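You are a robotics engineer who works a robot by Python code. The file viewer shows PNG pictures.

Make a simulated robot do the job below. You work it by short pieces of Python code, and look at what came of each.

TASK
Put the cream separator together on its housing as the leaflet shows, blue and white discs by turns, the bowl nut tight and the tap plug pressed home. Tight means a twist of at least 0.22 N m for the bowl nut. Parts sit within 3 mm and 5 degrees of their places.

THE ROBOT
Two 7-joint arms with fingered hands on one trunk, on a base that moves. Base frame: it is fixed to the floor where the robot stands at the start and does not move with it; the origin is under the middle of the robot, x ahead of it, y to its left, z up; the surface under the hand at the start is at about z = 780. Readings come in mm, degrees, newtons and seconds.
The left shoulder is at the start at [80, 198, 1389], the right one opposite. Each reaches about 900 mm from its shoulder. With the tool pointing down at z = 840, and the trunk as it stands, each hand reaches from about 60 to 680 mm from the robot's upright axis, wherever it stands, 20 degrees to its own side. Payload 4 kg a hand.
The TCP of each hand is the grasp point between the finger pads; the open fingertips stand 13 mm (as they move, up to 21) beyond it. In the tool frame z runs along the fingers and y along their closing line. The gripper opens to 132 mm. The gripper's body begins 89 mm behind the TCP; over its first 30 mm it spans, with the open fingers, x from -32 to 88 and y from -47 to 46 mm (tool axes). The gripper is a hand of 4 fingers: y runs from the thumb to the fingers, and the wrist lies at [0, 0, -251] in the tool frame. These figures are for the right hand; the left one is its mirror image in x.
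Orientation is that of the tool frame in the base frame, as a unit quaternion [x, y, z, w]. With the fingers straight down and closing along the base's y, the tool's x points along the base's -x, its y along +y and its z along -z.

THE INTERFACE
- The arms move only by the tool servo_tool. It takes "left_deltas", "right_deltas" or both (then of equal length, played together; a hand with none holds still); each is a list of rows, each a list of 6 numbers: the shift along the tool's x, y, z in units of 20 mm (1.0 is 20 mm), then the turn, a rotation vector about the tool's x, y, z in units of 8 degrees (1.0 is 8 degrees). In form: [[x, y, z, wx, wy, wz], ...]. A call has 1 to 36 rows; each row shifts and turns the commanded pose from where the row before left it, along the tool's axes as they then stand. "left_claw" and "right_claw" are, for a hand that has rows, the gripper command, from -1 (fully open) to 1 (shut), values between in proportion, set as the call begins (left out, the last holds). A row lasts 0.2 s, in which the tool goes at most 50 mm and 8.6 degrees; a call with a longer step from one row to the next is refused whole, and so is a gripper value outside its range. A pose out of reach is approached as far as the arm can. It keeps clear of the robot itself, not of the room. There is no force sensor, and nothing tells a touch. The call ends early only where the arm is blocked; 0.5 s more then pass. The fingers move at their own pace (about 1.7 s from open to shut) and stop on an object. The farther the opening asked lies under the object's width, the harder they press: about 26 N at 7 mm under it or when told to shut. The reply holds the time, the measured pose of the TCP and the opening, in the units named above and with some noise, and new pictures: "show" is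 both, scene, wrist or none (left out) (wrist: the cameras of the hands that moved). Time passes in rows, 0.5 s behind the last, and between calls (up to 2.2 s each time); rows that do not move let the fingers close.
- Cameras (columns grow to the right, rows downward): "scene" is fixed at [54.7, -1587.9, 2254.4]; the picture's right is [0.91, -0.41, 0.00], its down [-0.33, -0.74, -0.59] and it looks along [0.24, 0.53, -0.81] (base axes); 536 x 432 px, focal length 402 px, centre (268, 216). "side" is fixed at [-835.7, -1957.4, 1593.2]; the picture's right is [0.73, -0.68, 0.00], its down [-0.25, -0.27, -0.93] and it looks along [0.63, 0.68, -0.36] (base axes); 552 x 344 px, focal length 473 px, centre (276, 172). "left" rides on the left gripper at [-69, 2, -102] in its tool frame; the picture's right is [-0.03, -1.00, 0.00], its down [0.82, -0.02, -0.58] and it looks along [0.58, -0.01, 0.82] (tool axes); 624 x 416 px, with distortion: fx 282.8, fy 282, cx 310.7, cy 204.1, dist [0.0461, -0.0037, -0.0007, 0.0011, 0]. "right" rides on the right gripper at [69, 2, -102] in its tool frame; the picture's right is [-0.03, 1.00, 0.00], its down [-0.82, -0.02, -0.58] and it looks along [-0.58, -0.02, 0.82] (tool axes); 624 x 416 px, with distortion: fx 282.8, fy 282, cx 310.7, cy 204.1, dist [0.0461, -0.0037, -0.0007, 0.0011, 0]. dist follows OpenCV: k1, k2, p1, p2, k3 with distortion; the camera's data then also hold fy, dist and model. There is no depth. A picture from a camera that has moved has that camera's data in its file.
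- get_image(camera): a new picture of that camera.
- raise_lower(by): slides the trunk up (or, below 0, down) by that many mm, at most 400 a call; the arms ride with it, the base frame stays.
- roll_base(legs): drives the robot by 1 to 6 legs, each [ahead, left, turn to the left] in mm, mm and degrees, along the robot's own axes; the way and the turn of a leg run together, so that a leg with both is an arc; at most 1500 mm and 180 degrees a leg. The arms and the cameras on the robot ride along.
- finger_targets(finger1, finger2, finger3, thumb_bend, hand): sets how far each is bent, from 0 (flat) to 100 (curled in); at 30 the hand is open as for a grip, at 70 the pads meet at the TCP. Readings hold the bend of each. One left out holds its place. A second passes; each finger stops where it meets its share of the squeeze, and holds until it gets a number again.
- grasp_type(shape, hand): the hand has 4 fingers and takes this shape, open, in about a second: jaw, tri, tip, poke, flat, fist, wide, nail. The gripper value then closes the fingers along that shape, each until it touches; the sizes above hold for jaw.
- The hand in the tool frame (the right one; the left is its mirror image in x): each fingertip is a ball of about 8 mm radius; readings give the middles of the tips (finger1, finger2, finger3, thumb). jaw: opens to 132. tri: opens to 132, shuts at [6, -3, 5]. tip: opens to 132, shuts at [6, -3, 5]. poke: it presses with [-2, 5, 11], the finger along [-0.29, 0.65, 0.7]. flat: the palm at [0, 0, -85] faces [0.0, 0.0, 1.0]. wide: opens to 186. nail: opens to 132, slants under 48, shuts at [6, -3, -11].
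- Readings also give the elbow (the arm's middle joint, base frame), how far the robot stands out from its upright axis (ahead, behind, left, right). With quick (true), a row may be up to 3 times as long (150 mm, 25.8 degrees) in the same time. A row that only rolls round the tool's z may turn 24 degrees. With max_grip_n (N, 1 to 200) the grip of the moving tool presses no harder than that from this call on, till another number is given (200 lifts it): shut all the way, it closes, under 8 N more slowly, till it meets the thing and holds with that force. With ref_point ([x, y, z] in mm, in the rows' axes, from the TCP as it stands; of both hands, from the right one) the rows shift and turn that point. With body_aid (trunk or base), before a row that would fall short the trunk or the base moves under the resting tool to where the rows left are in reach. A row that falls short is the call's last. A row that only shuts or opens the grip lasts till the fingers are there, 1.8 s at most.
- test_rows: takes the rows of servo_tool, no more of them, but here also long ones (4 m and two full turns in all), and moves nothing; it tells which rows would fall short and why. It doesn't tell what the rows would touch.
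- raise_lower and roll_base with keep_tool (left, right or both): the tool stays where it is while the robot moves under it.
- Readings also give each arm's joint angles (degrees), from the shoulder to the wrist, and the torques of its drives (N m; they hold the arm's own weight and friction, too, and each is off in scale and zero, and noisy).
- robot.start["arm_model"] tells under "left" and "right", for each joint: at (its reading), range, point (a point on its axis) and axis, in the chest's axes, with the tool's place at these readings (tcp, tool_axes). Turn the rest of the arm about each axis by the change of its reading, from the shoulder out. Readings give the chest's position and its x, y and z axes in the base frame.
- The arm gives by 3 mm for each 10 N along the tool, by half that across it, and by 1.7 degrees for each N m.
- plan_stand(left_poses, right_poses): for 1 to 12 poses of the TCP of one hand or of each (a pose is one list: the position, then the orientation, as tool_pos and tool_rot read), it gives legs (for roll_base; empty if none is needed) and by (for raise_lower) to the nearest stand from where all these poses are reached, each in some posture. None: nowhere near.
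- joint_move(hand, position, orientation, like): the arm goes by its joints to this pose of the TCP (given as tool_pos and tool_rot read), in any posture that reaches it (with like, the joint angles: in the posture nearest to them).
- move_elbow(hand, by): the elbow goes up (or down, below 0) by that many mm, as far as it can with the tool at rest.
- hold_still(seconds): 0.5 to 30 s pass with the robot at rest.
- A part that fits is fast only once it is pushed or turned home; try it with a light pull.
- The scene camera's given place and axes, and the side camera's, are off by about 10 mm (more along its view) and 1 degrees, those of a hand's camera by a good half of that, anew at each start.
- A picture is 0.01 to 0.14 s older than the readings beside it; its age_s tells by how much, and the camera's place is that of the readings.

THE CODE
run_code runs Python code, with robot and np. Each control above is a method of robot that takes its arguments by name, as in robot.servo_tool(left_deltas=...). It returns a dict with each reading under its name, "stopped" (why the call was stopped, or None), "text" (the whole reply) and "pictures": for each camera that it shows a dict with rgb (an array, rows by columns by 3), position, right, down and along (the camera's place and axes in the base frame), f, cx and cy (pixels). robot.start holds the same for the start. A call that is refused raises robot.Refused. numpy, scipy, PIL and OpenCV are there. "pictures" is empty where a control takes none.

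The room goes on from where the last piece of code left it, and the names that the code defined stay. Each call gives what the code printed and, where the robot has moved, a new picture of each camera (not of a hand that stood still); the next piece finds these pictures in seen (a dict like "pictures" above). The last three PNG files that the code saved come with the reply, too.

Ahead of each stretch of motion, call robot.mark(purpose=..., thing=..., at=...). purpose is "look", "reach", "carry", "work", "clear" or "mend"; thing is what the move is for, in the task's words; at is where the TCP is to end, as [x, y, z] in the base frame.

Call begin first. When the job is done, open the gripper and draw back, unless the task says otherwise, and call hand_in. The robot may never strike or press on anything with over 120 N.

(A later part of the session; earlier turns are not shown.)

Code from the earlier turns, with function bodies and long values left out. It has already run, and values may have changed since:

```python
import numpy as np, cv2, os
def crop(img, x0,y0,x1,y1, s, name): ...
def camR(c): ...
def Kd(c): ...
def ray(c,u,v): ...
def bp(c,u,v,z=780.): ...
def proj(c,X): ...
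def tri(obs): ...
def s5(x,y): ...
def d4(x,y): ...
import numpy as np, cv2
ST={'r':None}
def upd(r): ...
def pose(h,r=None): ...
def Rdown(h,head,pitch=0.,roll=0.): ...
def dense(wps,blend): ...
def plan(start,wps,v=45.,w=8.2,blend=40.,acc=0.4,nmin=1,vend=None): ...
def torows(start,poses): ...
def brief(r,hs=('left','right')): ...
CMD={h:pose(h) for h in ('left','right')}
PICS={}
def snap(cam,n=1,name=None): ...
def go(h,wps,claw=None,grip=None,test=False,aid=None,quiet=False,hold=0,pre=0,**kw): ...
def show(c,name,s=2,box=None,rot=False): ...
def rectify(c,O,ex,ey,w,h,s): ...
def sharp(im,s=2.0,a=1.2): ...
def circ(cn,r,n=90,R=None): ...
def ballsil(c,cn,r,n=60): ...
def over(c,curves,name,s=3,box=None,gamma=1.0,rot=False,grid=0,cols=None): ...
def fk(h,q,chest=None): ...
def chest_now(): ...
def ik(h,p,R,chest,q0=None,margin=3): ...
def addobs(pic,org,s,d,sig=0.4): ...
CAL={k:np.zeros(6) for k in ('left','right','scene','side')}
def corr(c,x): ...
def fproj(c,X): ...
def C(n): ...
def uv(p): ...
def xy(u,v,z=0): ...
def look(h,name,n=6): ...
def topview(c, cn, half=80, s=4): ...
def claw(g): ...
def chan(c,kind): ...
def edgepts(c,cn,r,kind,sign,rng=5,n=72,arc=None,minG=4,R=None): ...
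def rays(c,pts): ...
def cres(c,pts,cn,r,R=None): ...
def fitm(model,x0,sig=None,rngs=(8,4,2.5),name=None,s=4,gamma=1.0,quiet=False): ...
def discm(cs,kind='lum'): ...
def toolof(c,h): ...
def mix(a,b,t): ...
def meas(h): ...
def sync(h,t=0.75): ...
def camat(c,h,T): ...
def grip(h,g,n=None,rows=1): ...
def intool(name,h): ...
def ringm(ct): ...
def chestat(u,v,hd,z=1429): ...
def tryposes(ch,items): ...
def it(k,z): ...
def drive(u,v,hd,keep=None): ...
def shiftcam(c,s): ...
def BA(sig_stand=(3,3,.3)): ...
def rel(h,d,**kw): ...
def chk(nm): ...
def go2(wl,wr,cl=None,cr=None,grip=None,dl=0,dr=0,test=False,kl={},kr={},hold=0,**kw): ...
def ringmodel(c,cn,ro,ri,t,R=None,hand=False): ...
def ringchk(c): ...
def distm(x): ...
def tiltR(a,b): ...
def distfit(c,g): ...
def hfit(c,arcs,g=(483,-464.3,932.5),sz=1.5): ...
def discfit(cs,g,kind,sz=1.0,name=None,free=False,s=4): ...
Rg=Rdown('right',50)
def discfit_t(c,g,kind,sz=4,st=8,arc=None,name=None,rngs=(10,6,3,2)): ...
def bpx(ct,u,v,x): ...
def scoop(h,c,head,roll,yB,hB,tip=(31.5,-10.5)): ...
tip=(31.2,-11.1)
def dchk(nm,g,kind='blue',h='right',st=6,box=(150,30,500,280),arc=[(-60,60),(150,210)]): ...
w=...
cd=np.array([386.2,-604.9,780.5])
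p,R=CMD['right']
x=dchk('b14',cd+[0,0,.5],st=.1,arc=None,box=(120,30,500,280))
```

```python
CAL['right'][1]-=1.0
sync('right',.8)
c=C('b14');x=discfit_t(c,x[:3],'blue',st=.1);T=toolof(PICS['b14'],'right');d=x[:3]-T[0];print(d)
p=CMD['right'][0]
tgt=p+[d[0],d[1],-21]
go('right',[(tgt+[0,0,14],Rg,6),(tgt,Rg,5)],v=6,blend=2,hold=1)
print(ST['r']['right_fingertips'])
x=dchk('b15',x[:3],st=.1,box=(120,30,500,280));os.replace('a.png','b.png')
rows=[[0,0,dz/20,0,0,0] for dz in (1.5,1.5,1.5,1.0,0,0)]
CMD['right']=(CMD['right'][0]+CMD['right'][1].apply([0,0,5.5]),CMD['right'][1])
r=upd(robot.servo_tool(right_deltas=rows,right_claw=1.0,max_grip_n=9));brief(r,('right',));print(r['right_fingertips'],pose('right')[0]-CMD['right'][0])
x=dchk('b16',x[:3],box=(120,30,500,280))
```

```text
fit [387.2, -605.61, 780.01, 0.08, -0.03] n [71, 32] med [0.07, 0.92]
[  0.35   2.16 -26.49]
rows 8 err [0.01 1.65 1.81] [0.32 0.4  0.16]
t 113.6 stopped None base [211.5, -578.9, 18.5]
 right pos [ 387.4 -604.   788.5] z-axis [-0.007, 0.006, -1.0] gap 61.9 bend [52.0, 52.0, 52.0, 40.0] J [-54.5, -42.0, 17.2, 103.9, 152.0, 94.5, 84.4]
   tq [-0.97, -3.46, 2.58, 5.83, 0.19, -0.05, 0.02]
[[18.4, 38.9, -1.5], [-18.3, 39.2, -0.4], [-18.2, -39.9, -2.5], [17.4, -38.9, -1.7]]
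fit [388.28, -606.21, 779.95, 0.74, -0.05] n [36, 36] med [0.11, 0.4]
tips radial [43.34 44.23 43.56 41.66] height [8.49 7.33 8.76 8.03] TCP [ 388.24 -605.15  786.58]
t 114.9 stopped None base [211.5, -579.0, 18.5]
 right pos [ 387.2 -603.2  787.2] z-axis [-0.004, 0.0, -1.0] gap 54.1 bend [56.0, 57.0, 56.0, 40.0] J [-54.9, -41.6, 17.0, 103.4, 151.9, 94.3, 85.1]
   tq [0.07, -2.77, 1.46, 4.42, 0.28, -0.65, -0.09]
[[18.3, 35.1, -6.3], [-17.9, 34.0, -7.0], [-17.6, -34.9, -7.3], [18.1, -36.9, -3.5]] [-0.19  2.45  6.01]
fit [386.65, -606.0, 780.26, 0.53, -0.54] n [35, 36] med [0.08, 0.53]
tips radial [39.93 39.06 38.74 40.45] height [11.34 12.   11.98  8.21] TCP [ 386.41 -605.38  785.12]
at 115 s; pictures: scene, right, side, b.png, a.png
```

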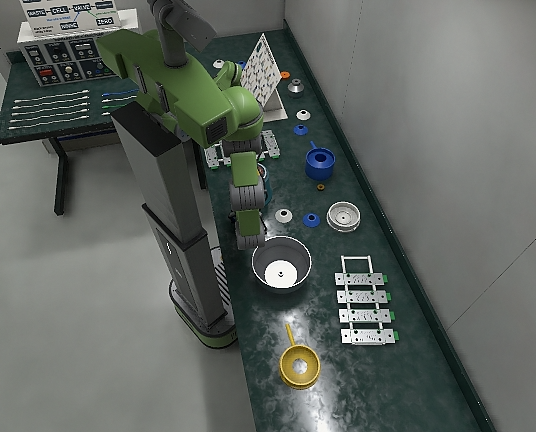

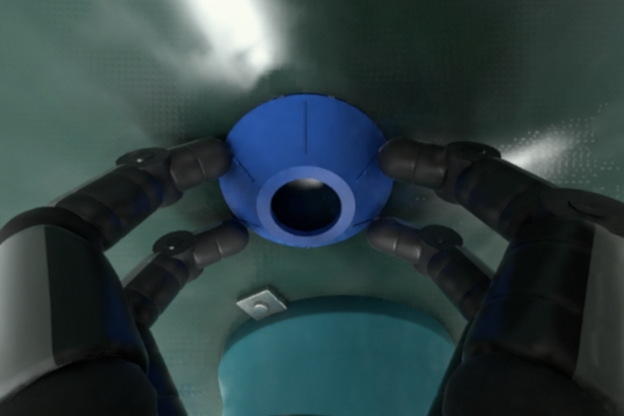

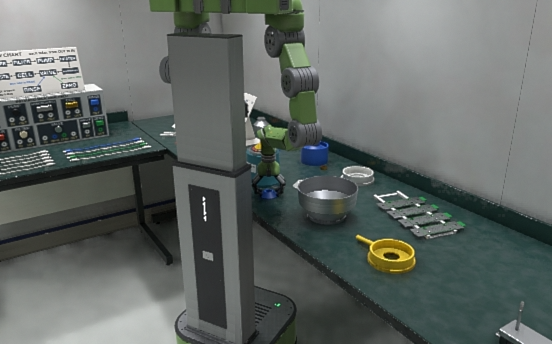

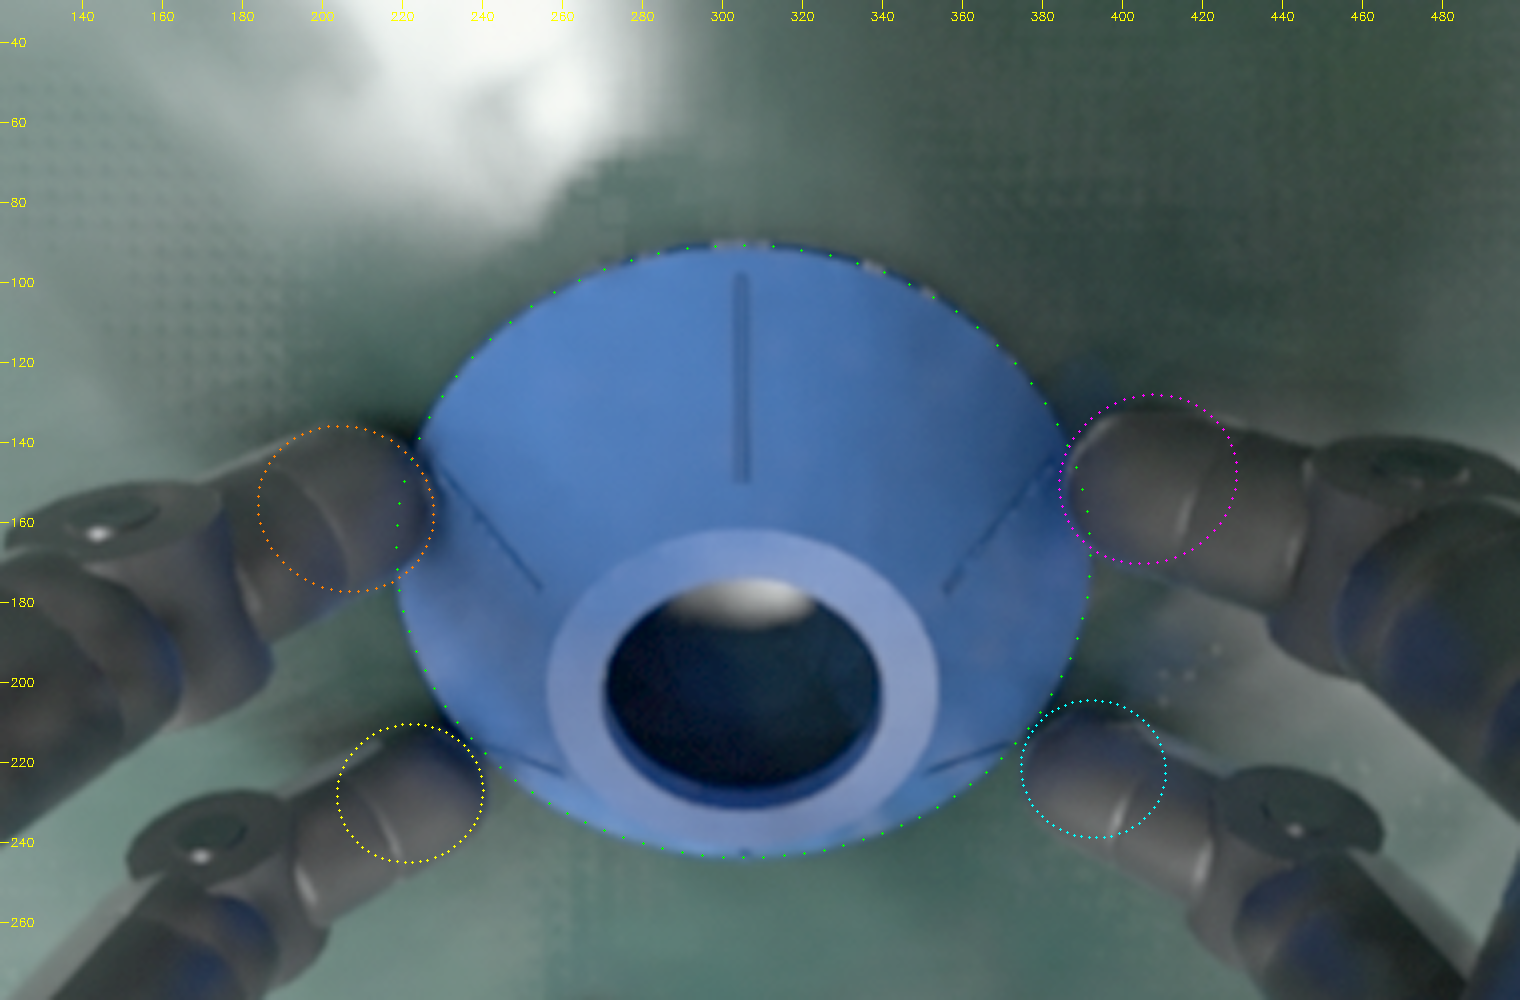

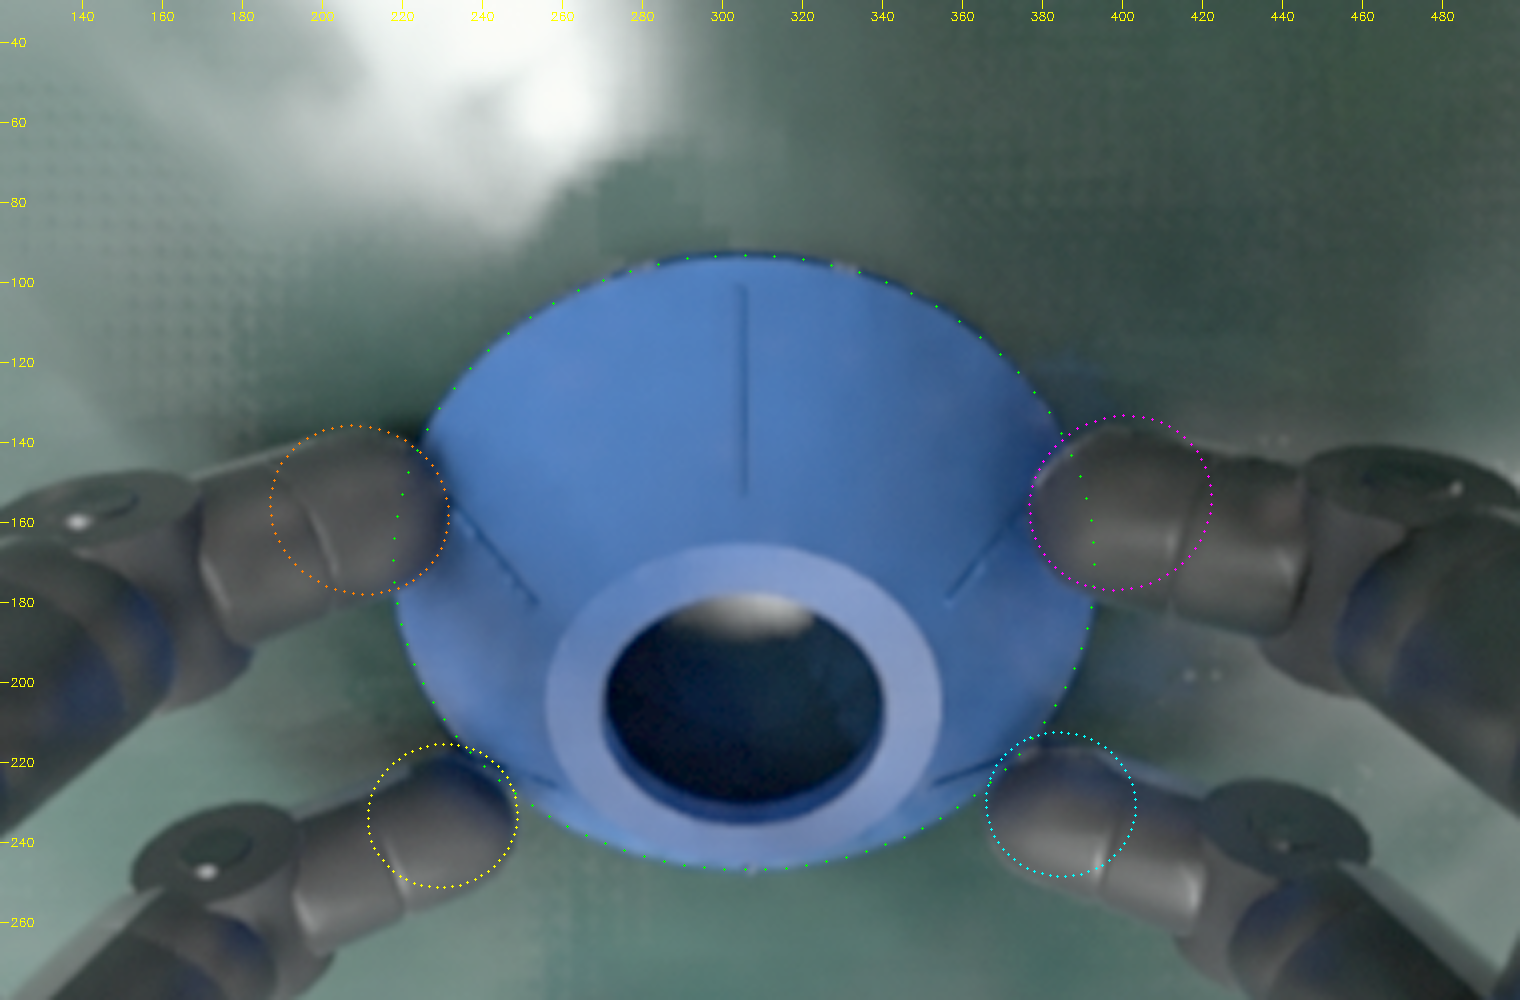

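```python
cd=np.array([386.9,-605.8,780.0])
tp=cd-Rg.apply([18,0,0])
go('right',[(CMD['right'][0]+[0,0,34],Rg)],v=15,claw=claw(66),quiet=True)
r=upd(robot.grasp_type(shape='jaw',hand='right'))
print(sync('right',.4))
go('right',[(tp+[0,0,33],Rg)],v=10,claw=claw(76),hold=2,quiet=True)
print(sync('right',.4))
x=dchk('b17',cd,st=.1,arc=None,box=(120,30,500,280))
T=toolof(PICS['b17'],'right');d=x[:3]-(T[0]+T[1].apply([18,0,0]));print(d)
tgt=CMD['right'][0]+[d[0],d[1],d[2]+13.3]
go('right',[(tgt+[0,0,8],Rg,8),(tgt,Rg,5)],v=8,blend=2,hold=1,grip=5)
x=dchk('b18',x[:3],st=.1,box=(120,30,500,280))
```

```text
(array([-0.31,  0.26, -0.12]), array([0.12, 0.25, 0.13]))
(array([-0.35, -0.27, -0.31]), array([0.14, 0.24, 0.1 ]))
fit [386.52, -604.69, 780.07, 0.34, -0.93] n [71, 36] med [0.18, 0.28]
tips radial [43.14 55.49 56.51 47.38] height [27.28 26.92 27.17 25.41] TCP [ 397.83 -591.97  812.09]
[  0.25   1.07 -32.05]
rows 6 err [-0.48  0.75  0.47] [-0.16 -0.2   0.05]
t 120.3 stopped None base [211.5, -578.9, 18.5]
 right pos [ 398.1 -590.3  794.6] z-axis [0.004, -0.003, -1.0] gap 76.6 bend [47.0, 47.0, 47.0, 47.0] J [-53.0, -40.1, 18.6, 103.0, 149.9, 97.8, 81.7]
   tq [0.32, -1.91, 3.74, 6.57, 0.06, -0.18, -0.08]
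fit [387.89, -605.57, 780.77, 0.42, -0.87] n [36, 36] med [0.09, 0.25]
tips radial [45.99 58.23 58.28 46.11] height [7.62 8.21 8.63 7.84] TCP [ 399.45 -591.59  794.29]
at 120 s; pictures: scene, right, side, a.png
```

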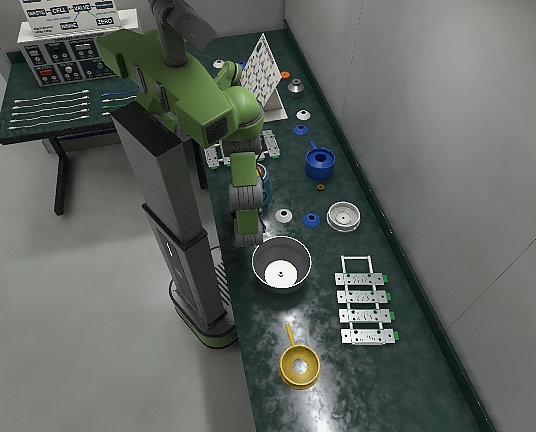

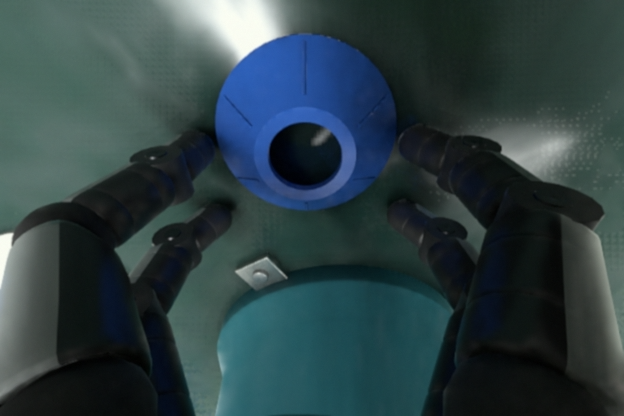

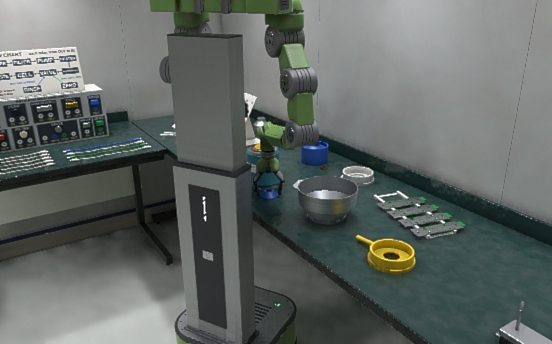

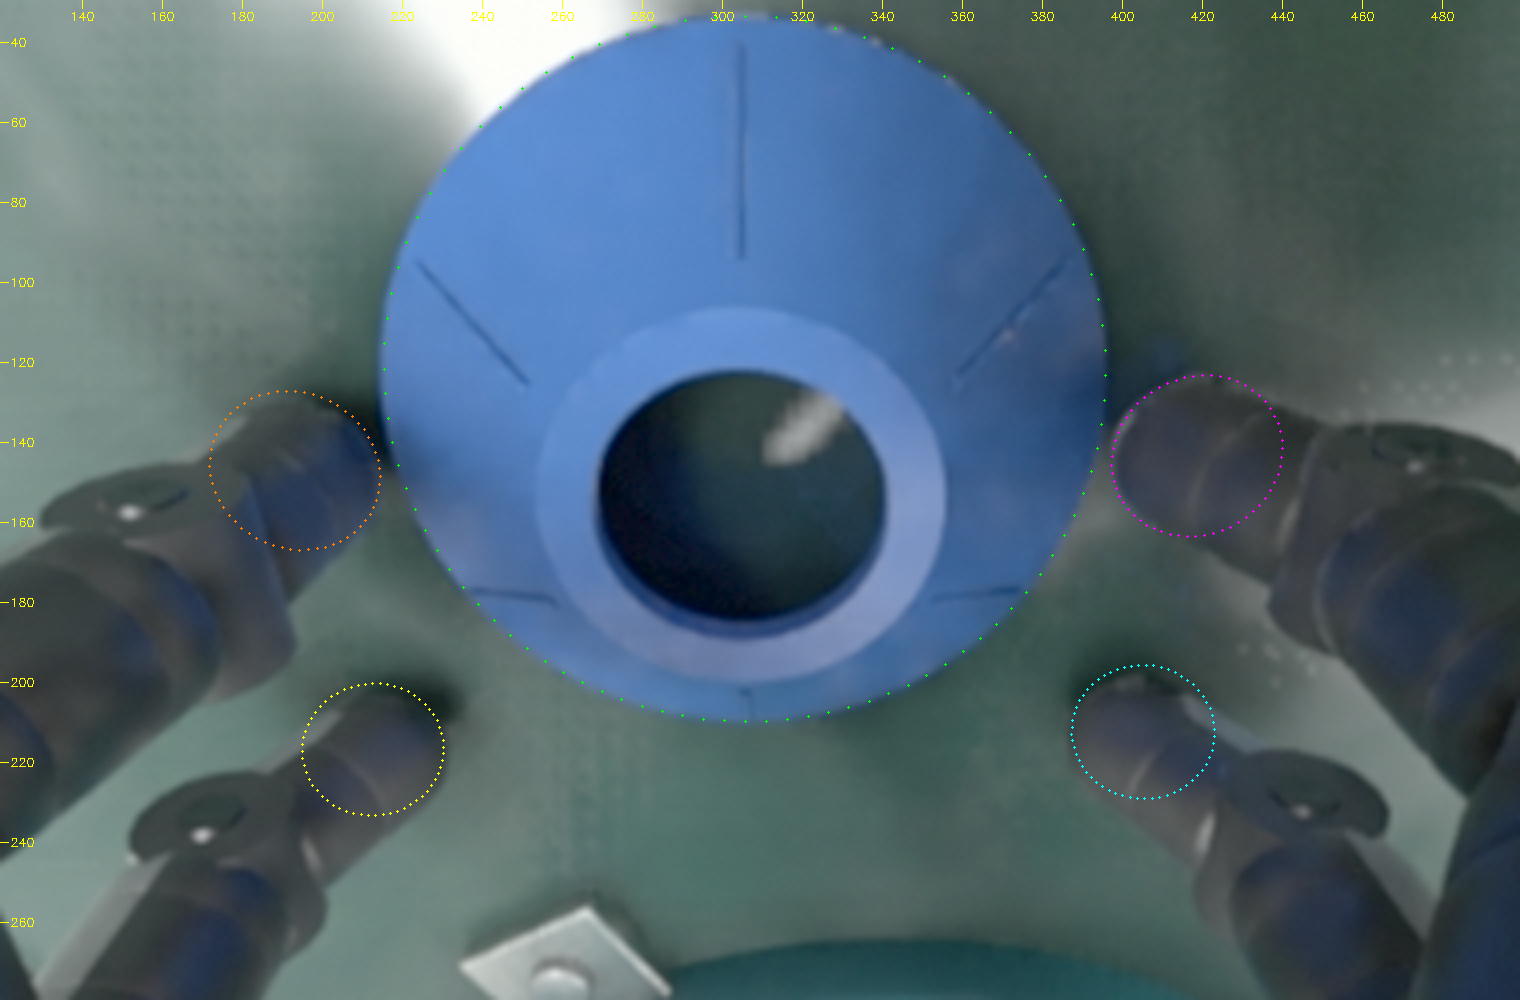

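```python
r=upd(robot.finger_targets(hand='right',finger1=53,thumb_bend=53));print(r['right_fingertips'],r['right_bend'])
r=upd(robot.hold_still(seconds=0.8));print(r['right_fingertips'],r['right_bend'])
x=dchk('b19',x[:3],st=.1,box=(120,30,500,280));os.replace('a.png','b.png')
rel('right',[0,0,10],v=3)
print(ST['r']['right_fingertips'])
x=dchk('b20',x[:3]+[0,0,5],box=(120,10,500,280))
```

```text
[[17.5, 42.7, 5.3], [-17.2, 46.2, 5.1], [-17.5, -46.2, 5.1], [17.8, -36.3, 5.1]] [49.0, 47.0, 47.0, 53.0]
[[17.5, 42.7, 5.3], [-17.2, 46.2, 5.1], [-17.5, -46.2, 5.1], [17.8, -36.3, 5.1]] [49.0, 47.0, 47.0, 53.0]
fit [384.4, -603.99, 781.44, 0.5, -0.92] n [36, 36] med [0.08, 0.27]
tips radial [39.44 56.01 61.35 39.59] height [8.99 9.17 9.56 9.52] TCP [ 398.96 -591.68  795.9 ]
rows 6 err [-0.78  1.55  1.37] [-0.16 -0.2   0.05]
t 123.7 stopped None base [211.5, -578.9, 18.5]
 right pos [ 397.8 -589.5  805.5] z-axis [0.004, -0.003, -1.0] gap 61.0 bend [51.0, 47.0, 47.0, 53.0] J [-53.0, -41.2, 19.7, 104.6, 149.0, 99.9, 80.8]
   tq [-0.07, -2.17, 4.15, 7.08, -0.05, -0.01, -0.07]
[[17.9, 39.2, 5.2], [-17.2, 46.2, 5.1], [-17.5, -46.2, 5.1], [17.8, -37.2, 5.1]]
fit [384.26, -605.48, 779.5, 0.72, -0.7] n [36, 36] med [0.12, 0.32]
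tips radial [37.1  57.67 61.22 39.42] height [19.1  19.17 19.44 19.41] TCP [ 398.78 -591.51  803.9 ]
at 124 s; pictures: scene, right, side, b.png, a.png
```

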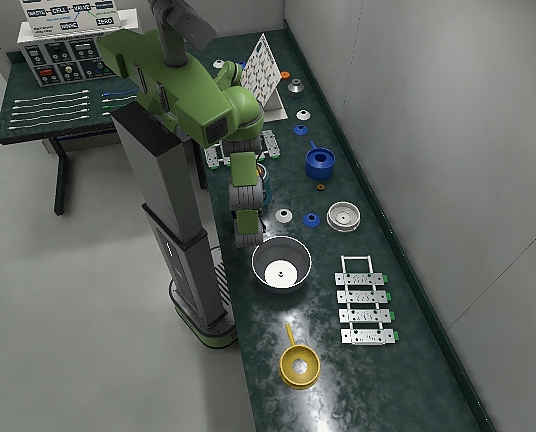

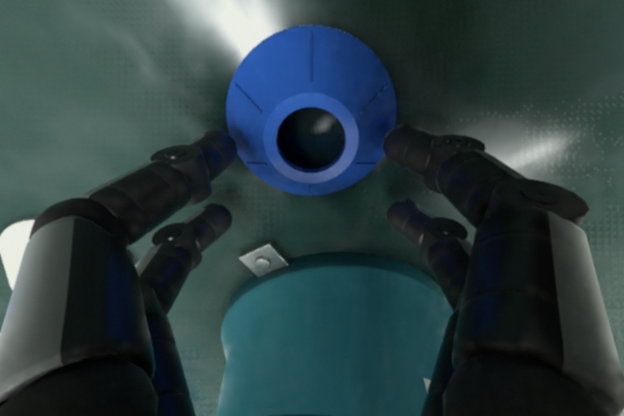

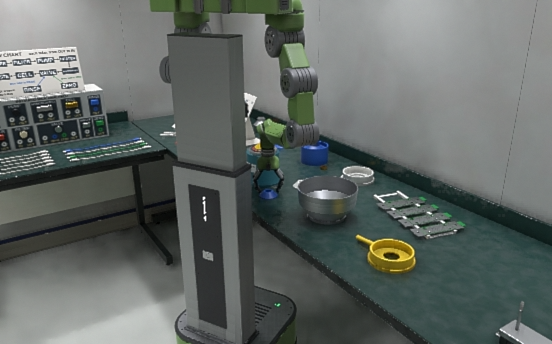

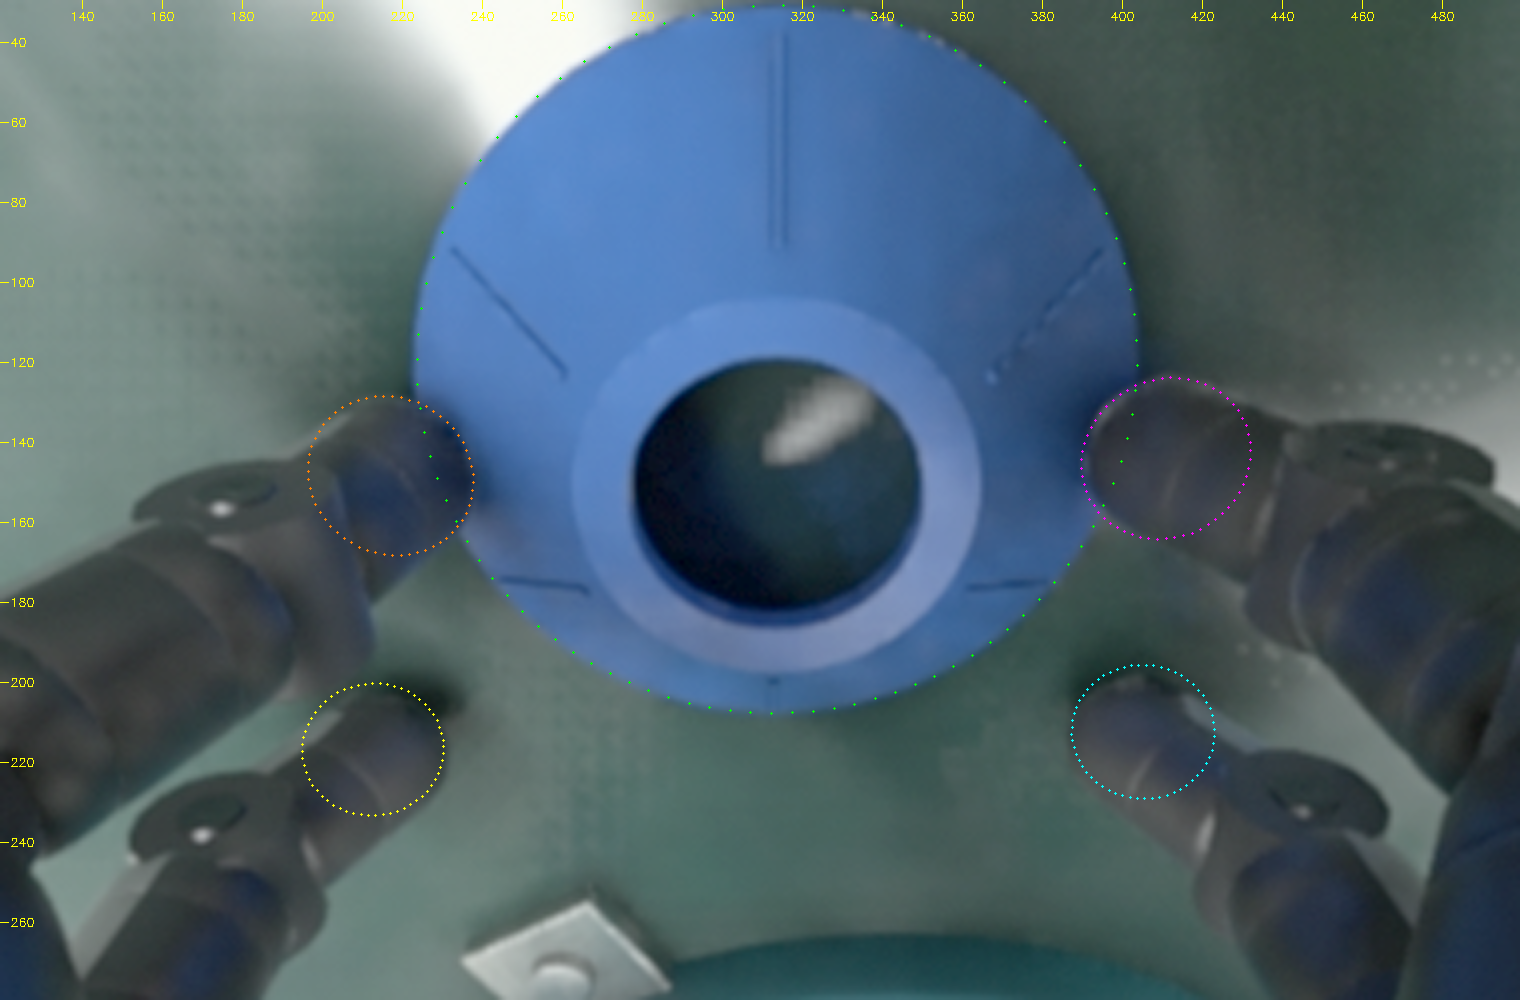

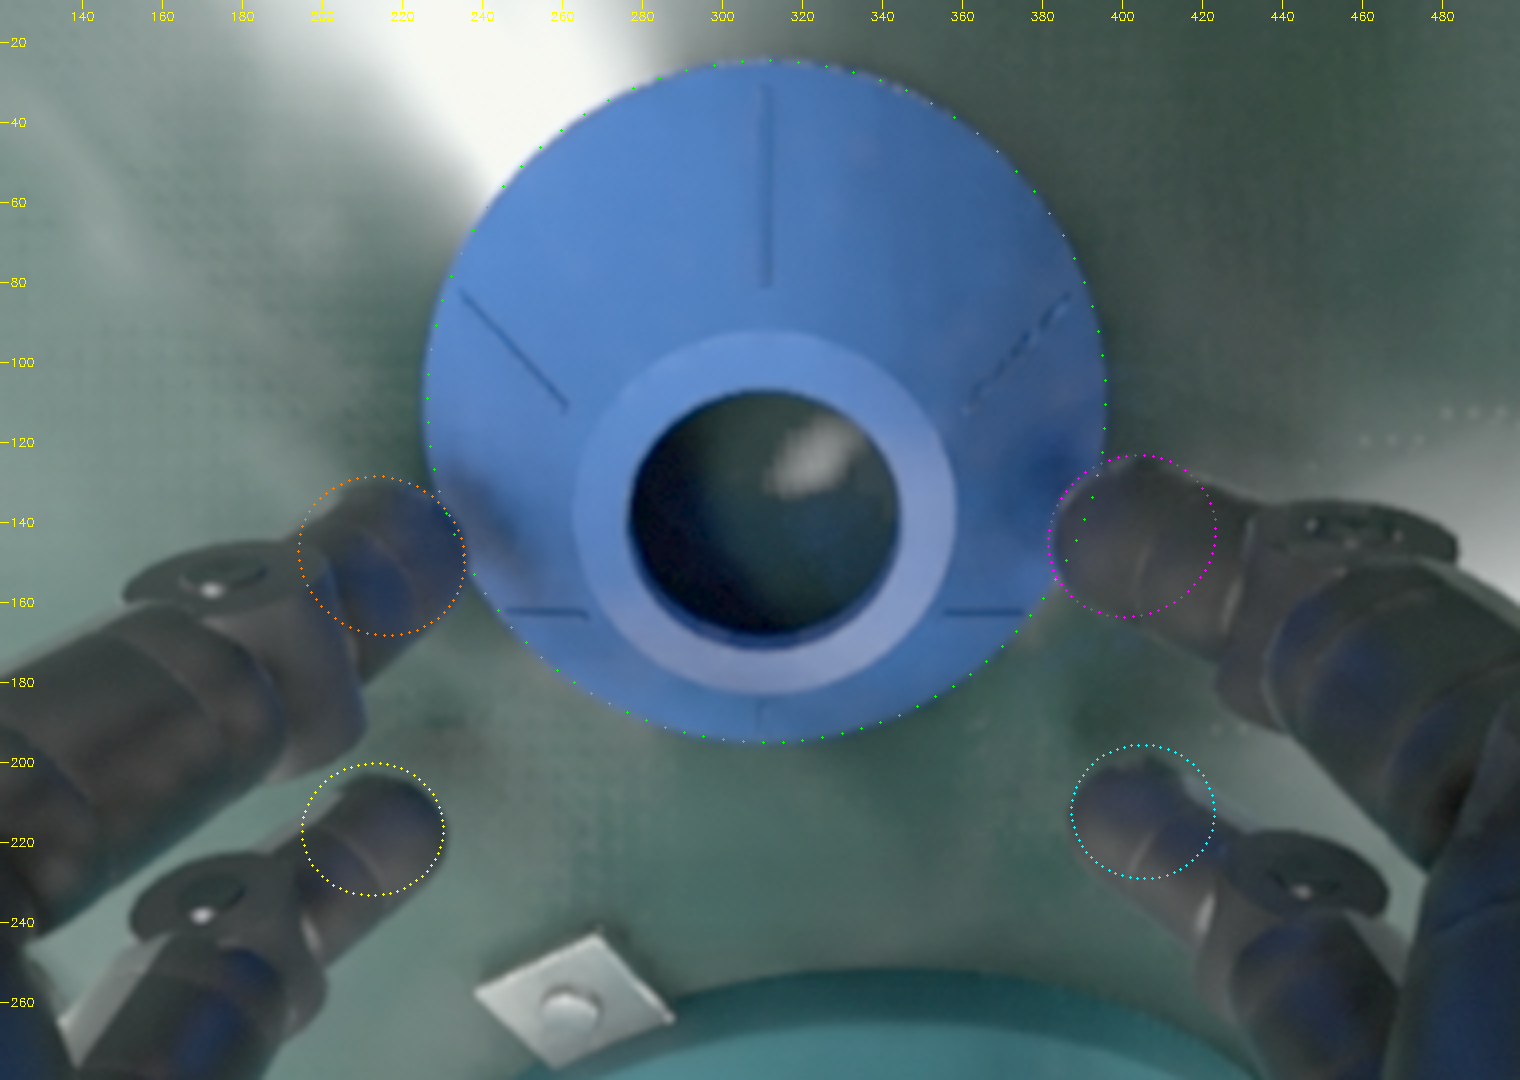

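```python
cd=np.array([384.6,-605.2,779.3]);tipB=(37,-4.5)
p,R=CMD['right']
go('right',[(p+[0,0,12],R),scoop('right',cd,50,20,45,32,tipB)],v=12,w=6,blend=6,grip=12,quiet=True)
r=upd(robot.grasp_type(shape='nail',hand='right'))
r=grip('right',58,12,rows=2)
r=upd(robot.finger_targets(hand='right',finger3=51,thumb_bend=51));print(r['right_fingertips'],r['right_bend'])
print(sync('right',.4))
x=dchk('b21',cd+[0,0,.7],st=.1,box=(120,30,500,280))
```

```text
t 128.3 stopped None base [211.5, -578.9, 18.5]
 right pos [ 377.6 -598.9  820.6] z-axis [0.264, -0.216, -0.94] gap 57.9 bend [55.0, 56.0, 55.0, 40.0] J [-81.8, -36.7, 24.4, 97.4, 123.3, 124.8, 95.9]
   tq [-0.2, -0.3, 4.24, 6.78, -0.22, -0.04, -0.03]
   tips [[18.1, 35.2, -4.7], [-18.2, 34.8, -3.9], [-17.9, -34.8, -4.7], [18.2, -35.6, -3.9]]
[[17.9, 37.1, -3.8], [-18.6, 35.8, -4.0], [-17.4, -29.9, -0.3], [18.1, -31.7, 0.9]] [54.0, 55.0, 58.0, 51.0]
(array([-0.63,  0.1 ,  0.65]), array([ 0.26, -0.09,  0.11]))
fit [384.46, -606.3, 780.71, -0.0, -0.95] n [34, 36] med [0.08, 0.16]
tips radial [49.22 48.42 25.22 27.37] height [30.32 31.15 49.99 49.28] TCP [ 377.02 -600.13  820.16]
at 130 s; pictures: scene, right, side, a.png
```

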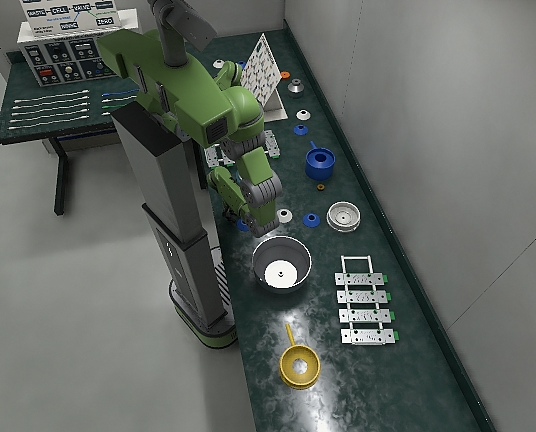

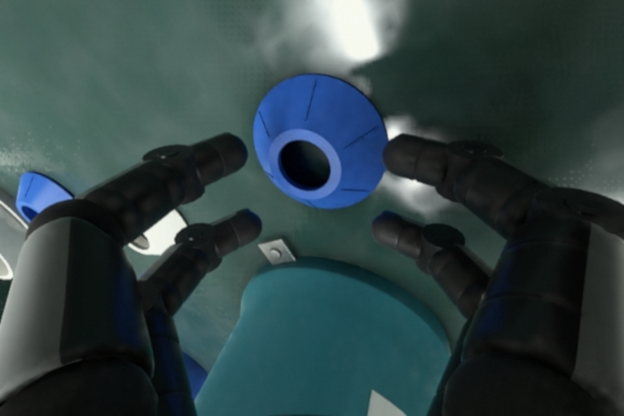

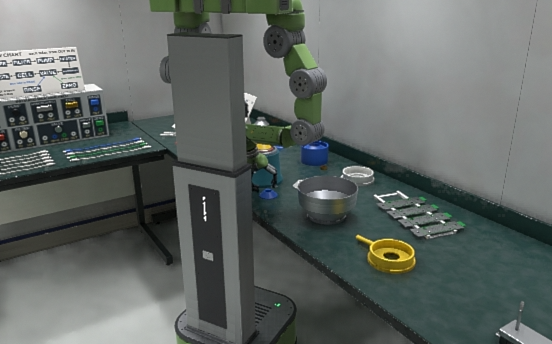

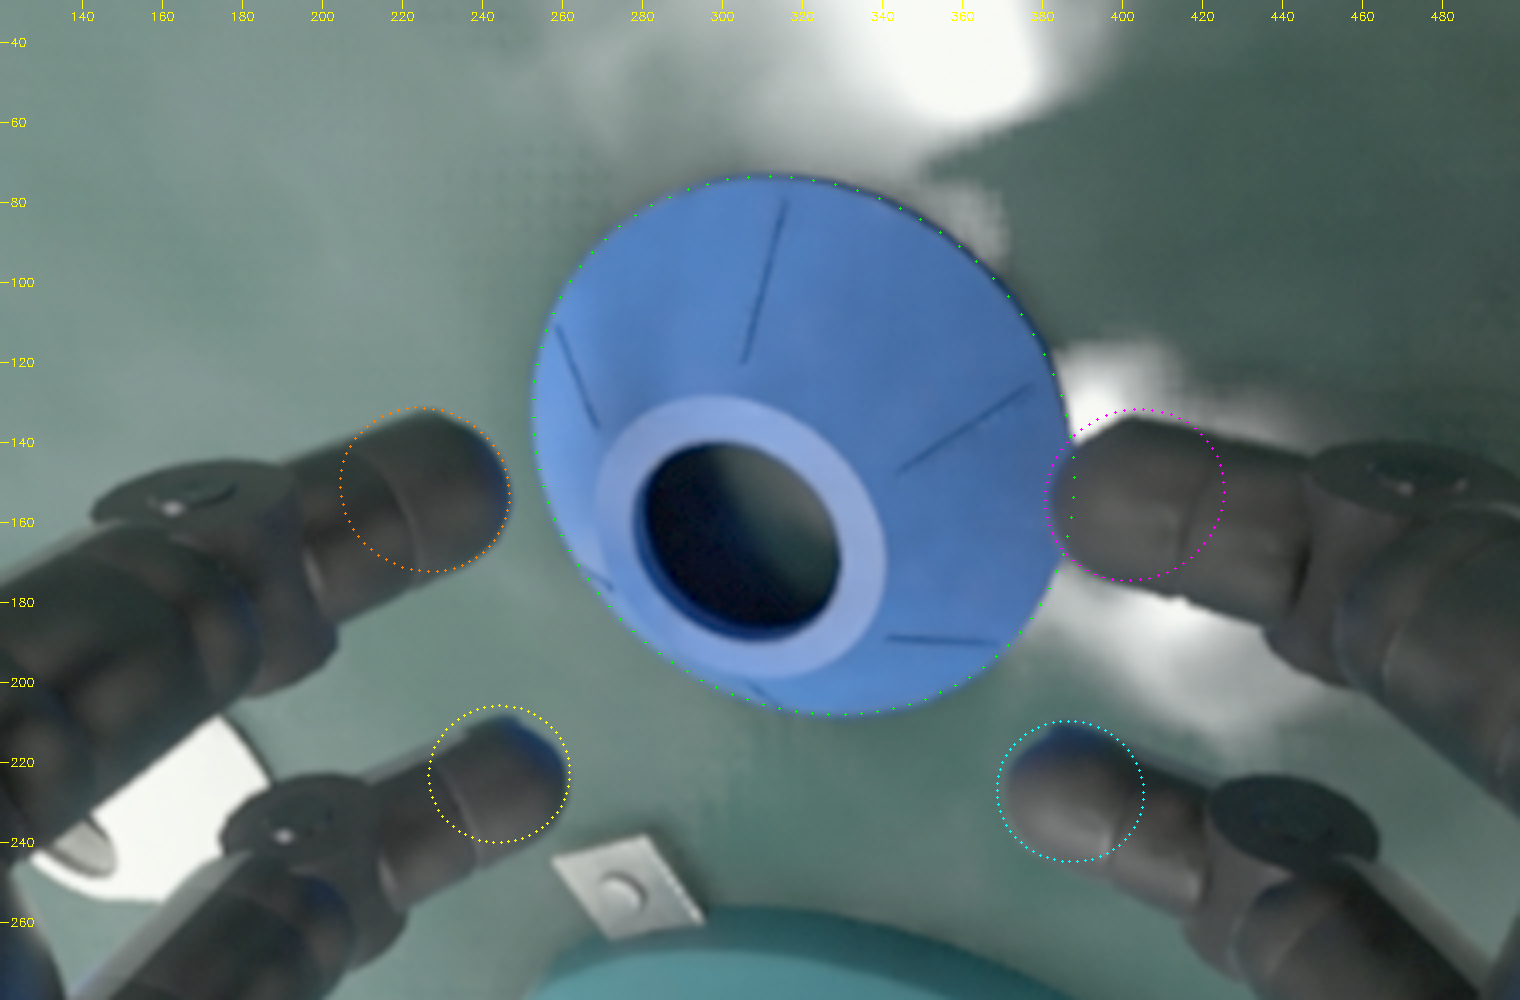

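```python
r=upd(robot.hold_still(seconds=0.8));print(r['text'])
```

```text
t: 130.4
left_tool_pos: [499.3, -237.1, 1034.1]
left_tool_rot: [-0.679, 0.734, 0.001, 0.001]
left_finger_gap: 107.2
left_shape: jaw
left_bend: [38.0, 37.0, 37.0, 37.0]
left_fingertips: [[-18.5, 62.2, 5.4], [18.1, 62.6, 5.2], [18.1, -61.0, 4.6], [-18.4, -62.3, 4.7]]
left_joint angles: [6.5, -48.4, 88.2, 71.5, 122.5, 144.5, -86.9]
left_joint torques: [-0.71, 3.07, 10.48, 6.36, 0.24, 0.08, 0.07]
left_elbow: [229.9, -362.4, 1207.8]
right_tool_pos: [377.6, -598.9, 820.6]
right_tool_rot: [-0.417, 0.892, -0.156, 0.075]
right_finger_gap: 55.2
right_shape: fingers
right_bend: [54.0, 55.0, 55.0, 50.0]
right_fingertips: [[17.9, 37.1, -3.8], [-18.6, 35.8, -4.0], [-18.5, -34.2, 2.6], [18.1, -33.4, 1.7]]
right_joint angles: [-81.8, -36.7, 24.4, 97.4, 123.3, 124.8, 95.9]
right_joint torques: [-0.62, -0.44, 4.9, 7.1, -0.24, -0.11, -0.04]
right_elbow: [365.7, -841.7, 1119.1]
trunk travel left (down, up): [-835.0, 5.0]
robot x, y, heading: [211.5, -578.9, 18.5]
stands out: [466.0, 275.0, 325.0, 373.0]
chest position: [209.4, -580.1, 1424.6]
chest axes: [[0.948, 0.3183, -0.0006], [-0.3183, 0.948, -0.0001], [0.0005, 0.0003, 1.0]]
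at 130 s; pictures: scene, side
```

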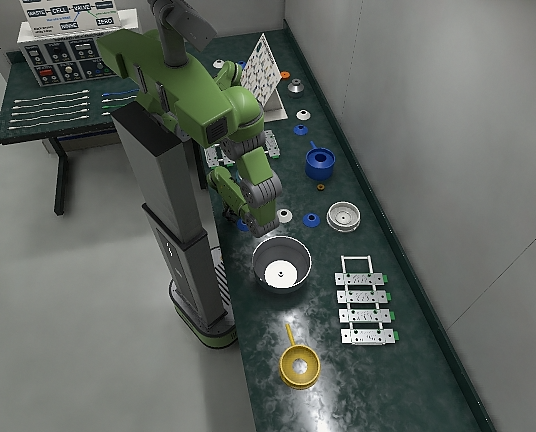

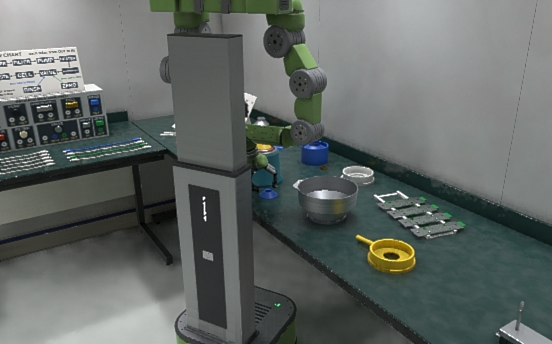

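```python
tipB=(36.4,-3.9)
T=toolof(PICS['b21'],'right');dlt=CMD['right'][0]-T[0];print(dlt)
cd=x[:3]+dlt;c0=x[:3].copy()
w=[scoop('right',cd,50,20,44.5,12,tipB)+(10,),scoop('right',cd,50,20,44,4.5,tipB)+(5,),scoop('right',cd,50,20,36,4.5,tipB)+(3,)]
go('right',w,v=10,w=1.5,blend=1,hold=1)
print(ST['r']['right_fingertips'])
x=dchk('b22',c0,st=2,box=(120,30,500,280));print('moved',x[:3]-c0)
```

```text
[ 0.67  0.55 -0.17]
rows 9 err [-0.68  3.45  1.68] [0.   0.34 0.18]
t 132.4 stopped None base [211.5, -578.9, 18.5]
 right pos [ 384.1 -602.   795.5] z-axis [0.257, -0.219, -0.941] gap 60.6 bend [54.0, 55.0, 51.0, 51.0] J [-79.4, -34.6, 20.9, 94.8, 127.2, 118.0, 98.4]
   tq [-0.25, -1.48, 2.84, 5.7, -0.37, -0.18, -0.03]
[[18.0, 36.8, -5.1], [-17.6, 35.6, -5.2], [-17.5, -39.5, 5.1], [18.1, -38.1, 5.0]]
fit [388.38, -606.61, 779.88, -0.16, -1.25] n [33, 36] med [0.15, 0.21]
tips radial [44.5  43.28 38.77 37.86] height [ 6.48  6.84 22.48 22.25] TCP [ 385.05 -603.88  793.91]
moved [ 3.92 -0.31 -0.83]
at 132 s; pictures: scene, right, side, a.png
```

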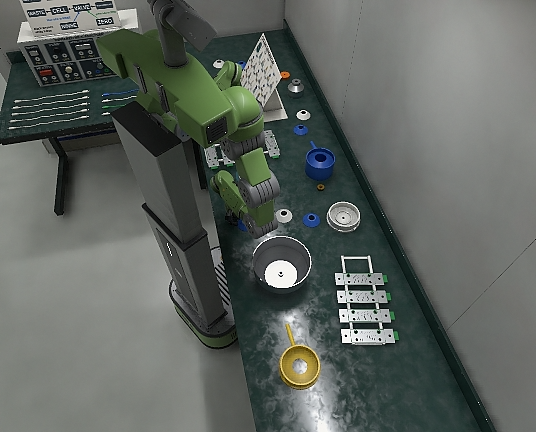

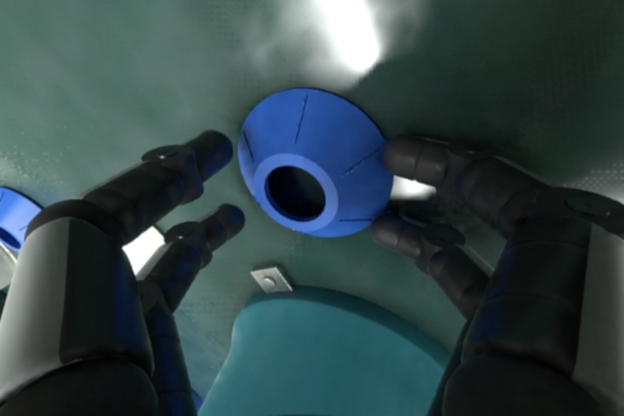

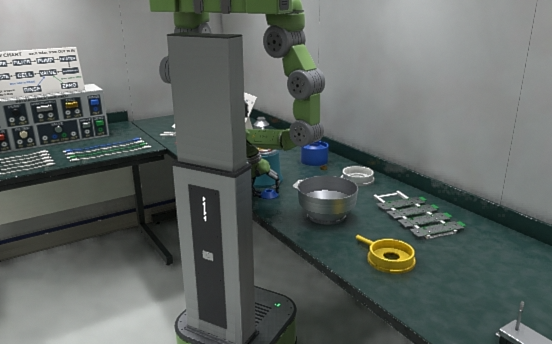

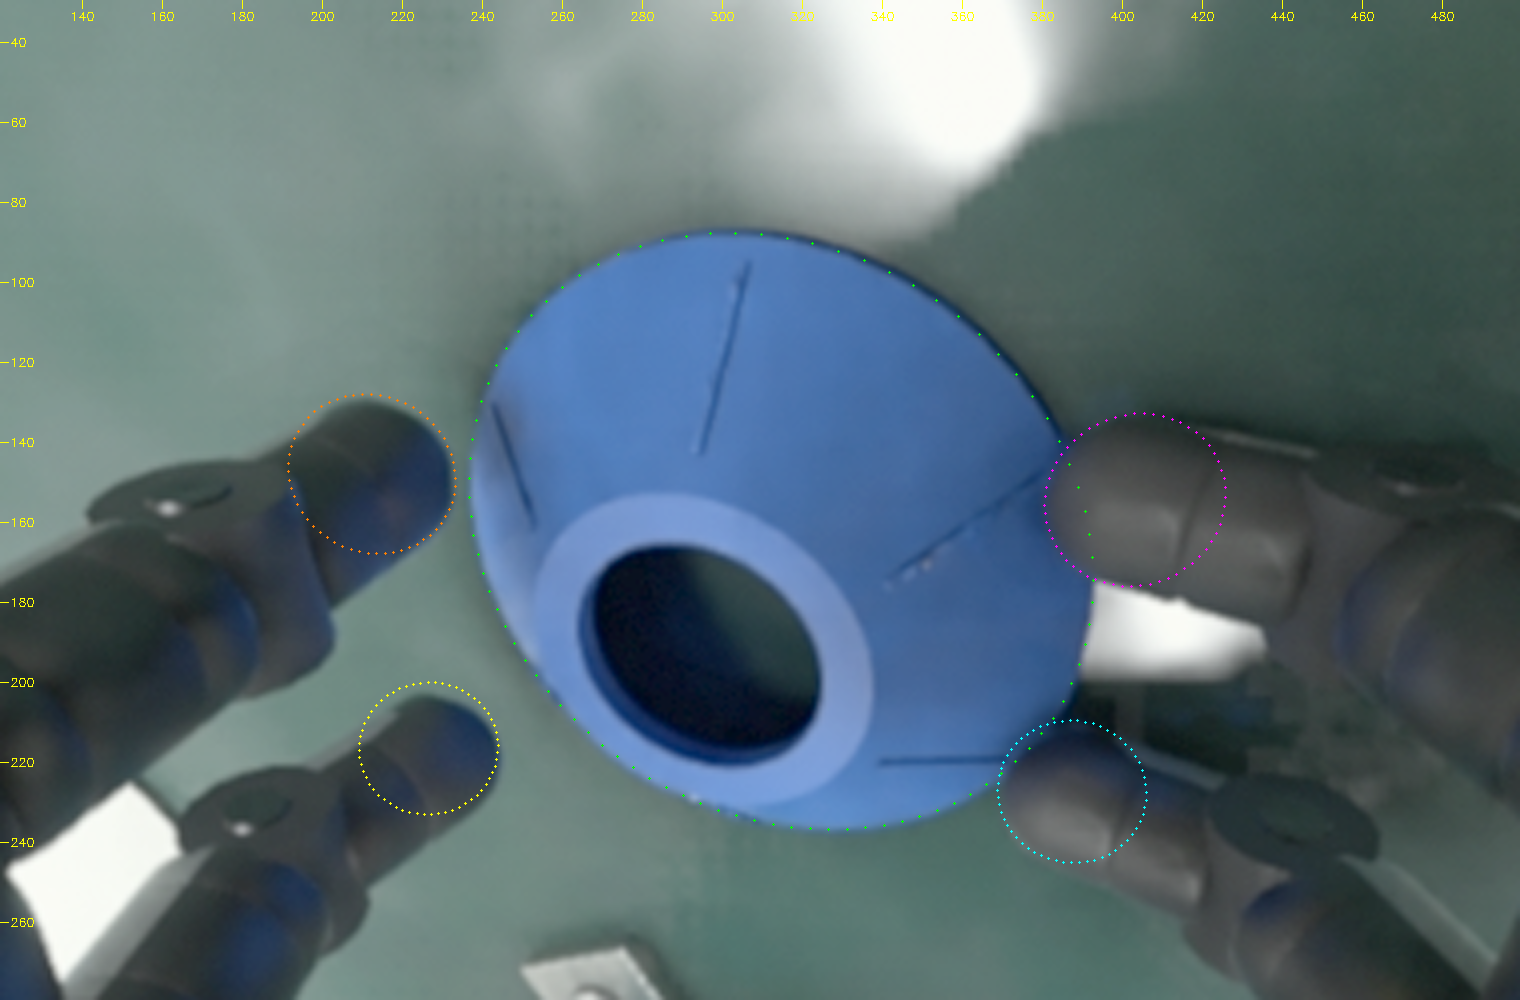

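```python
import inspect
x=dchk('d1a',x[:3])
print(x)
c=C('d1a');over(c,[],'b.png',2)
```

```text
fit [388.38, -606.61, 779.91, -0.16, -1.29] n [33, 36] med [0.14, 0.2]
tips radial [44.5  43.28 38.77 37.86] height [ 6.46  6.81 22.46 22.22] TCP [ 385.05 -603.88  793.91]
[ 388.38 -606.61  779.91   -0.16   -1.29]
at 132 s; pictures: a.png, b.png
```

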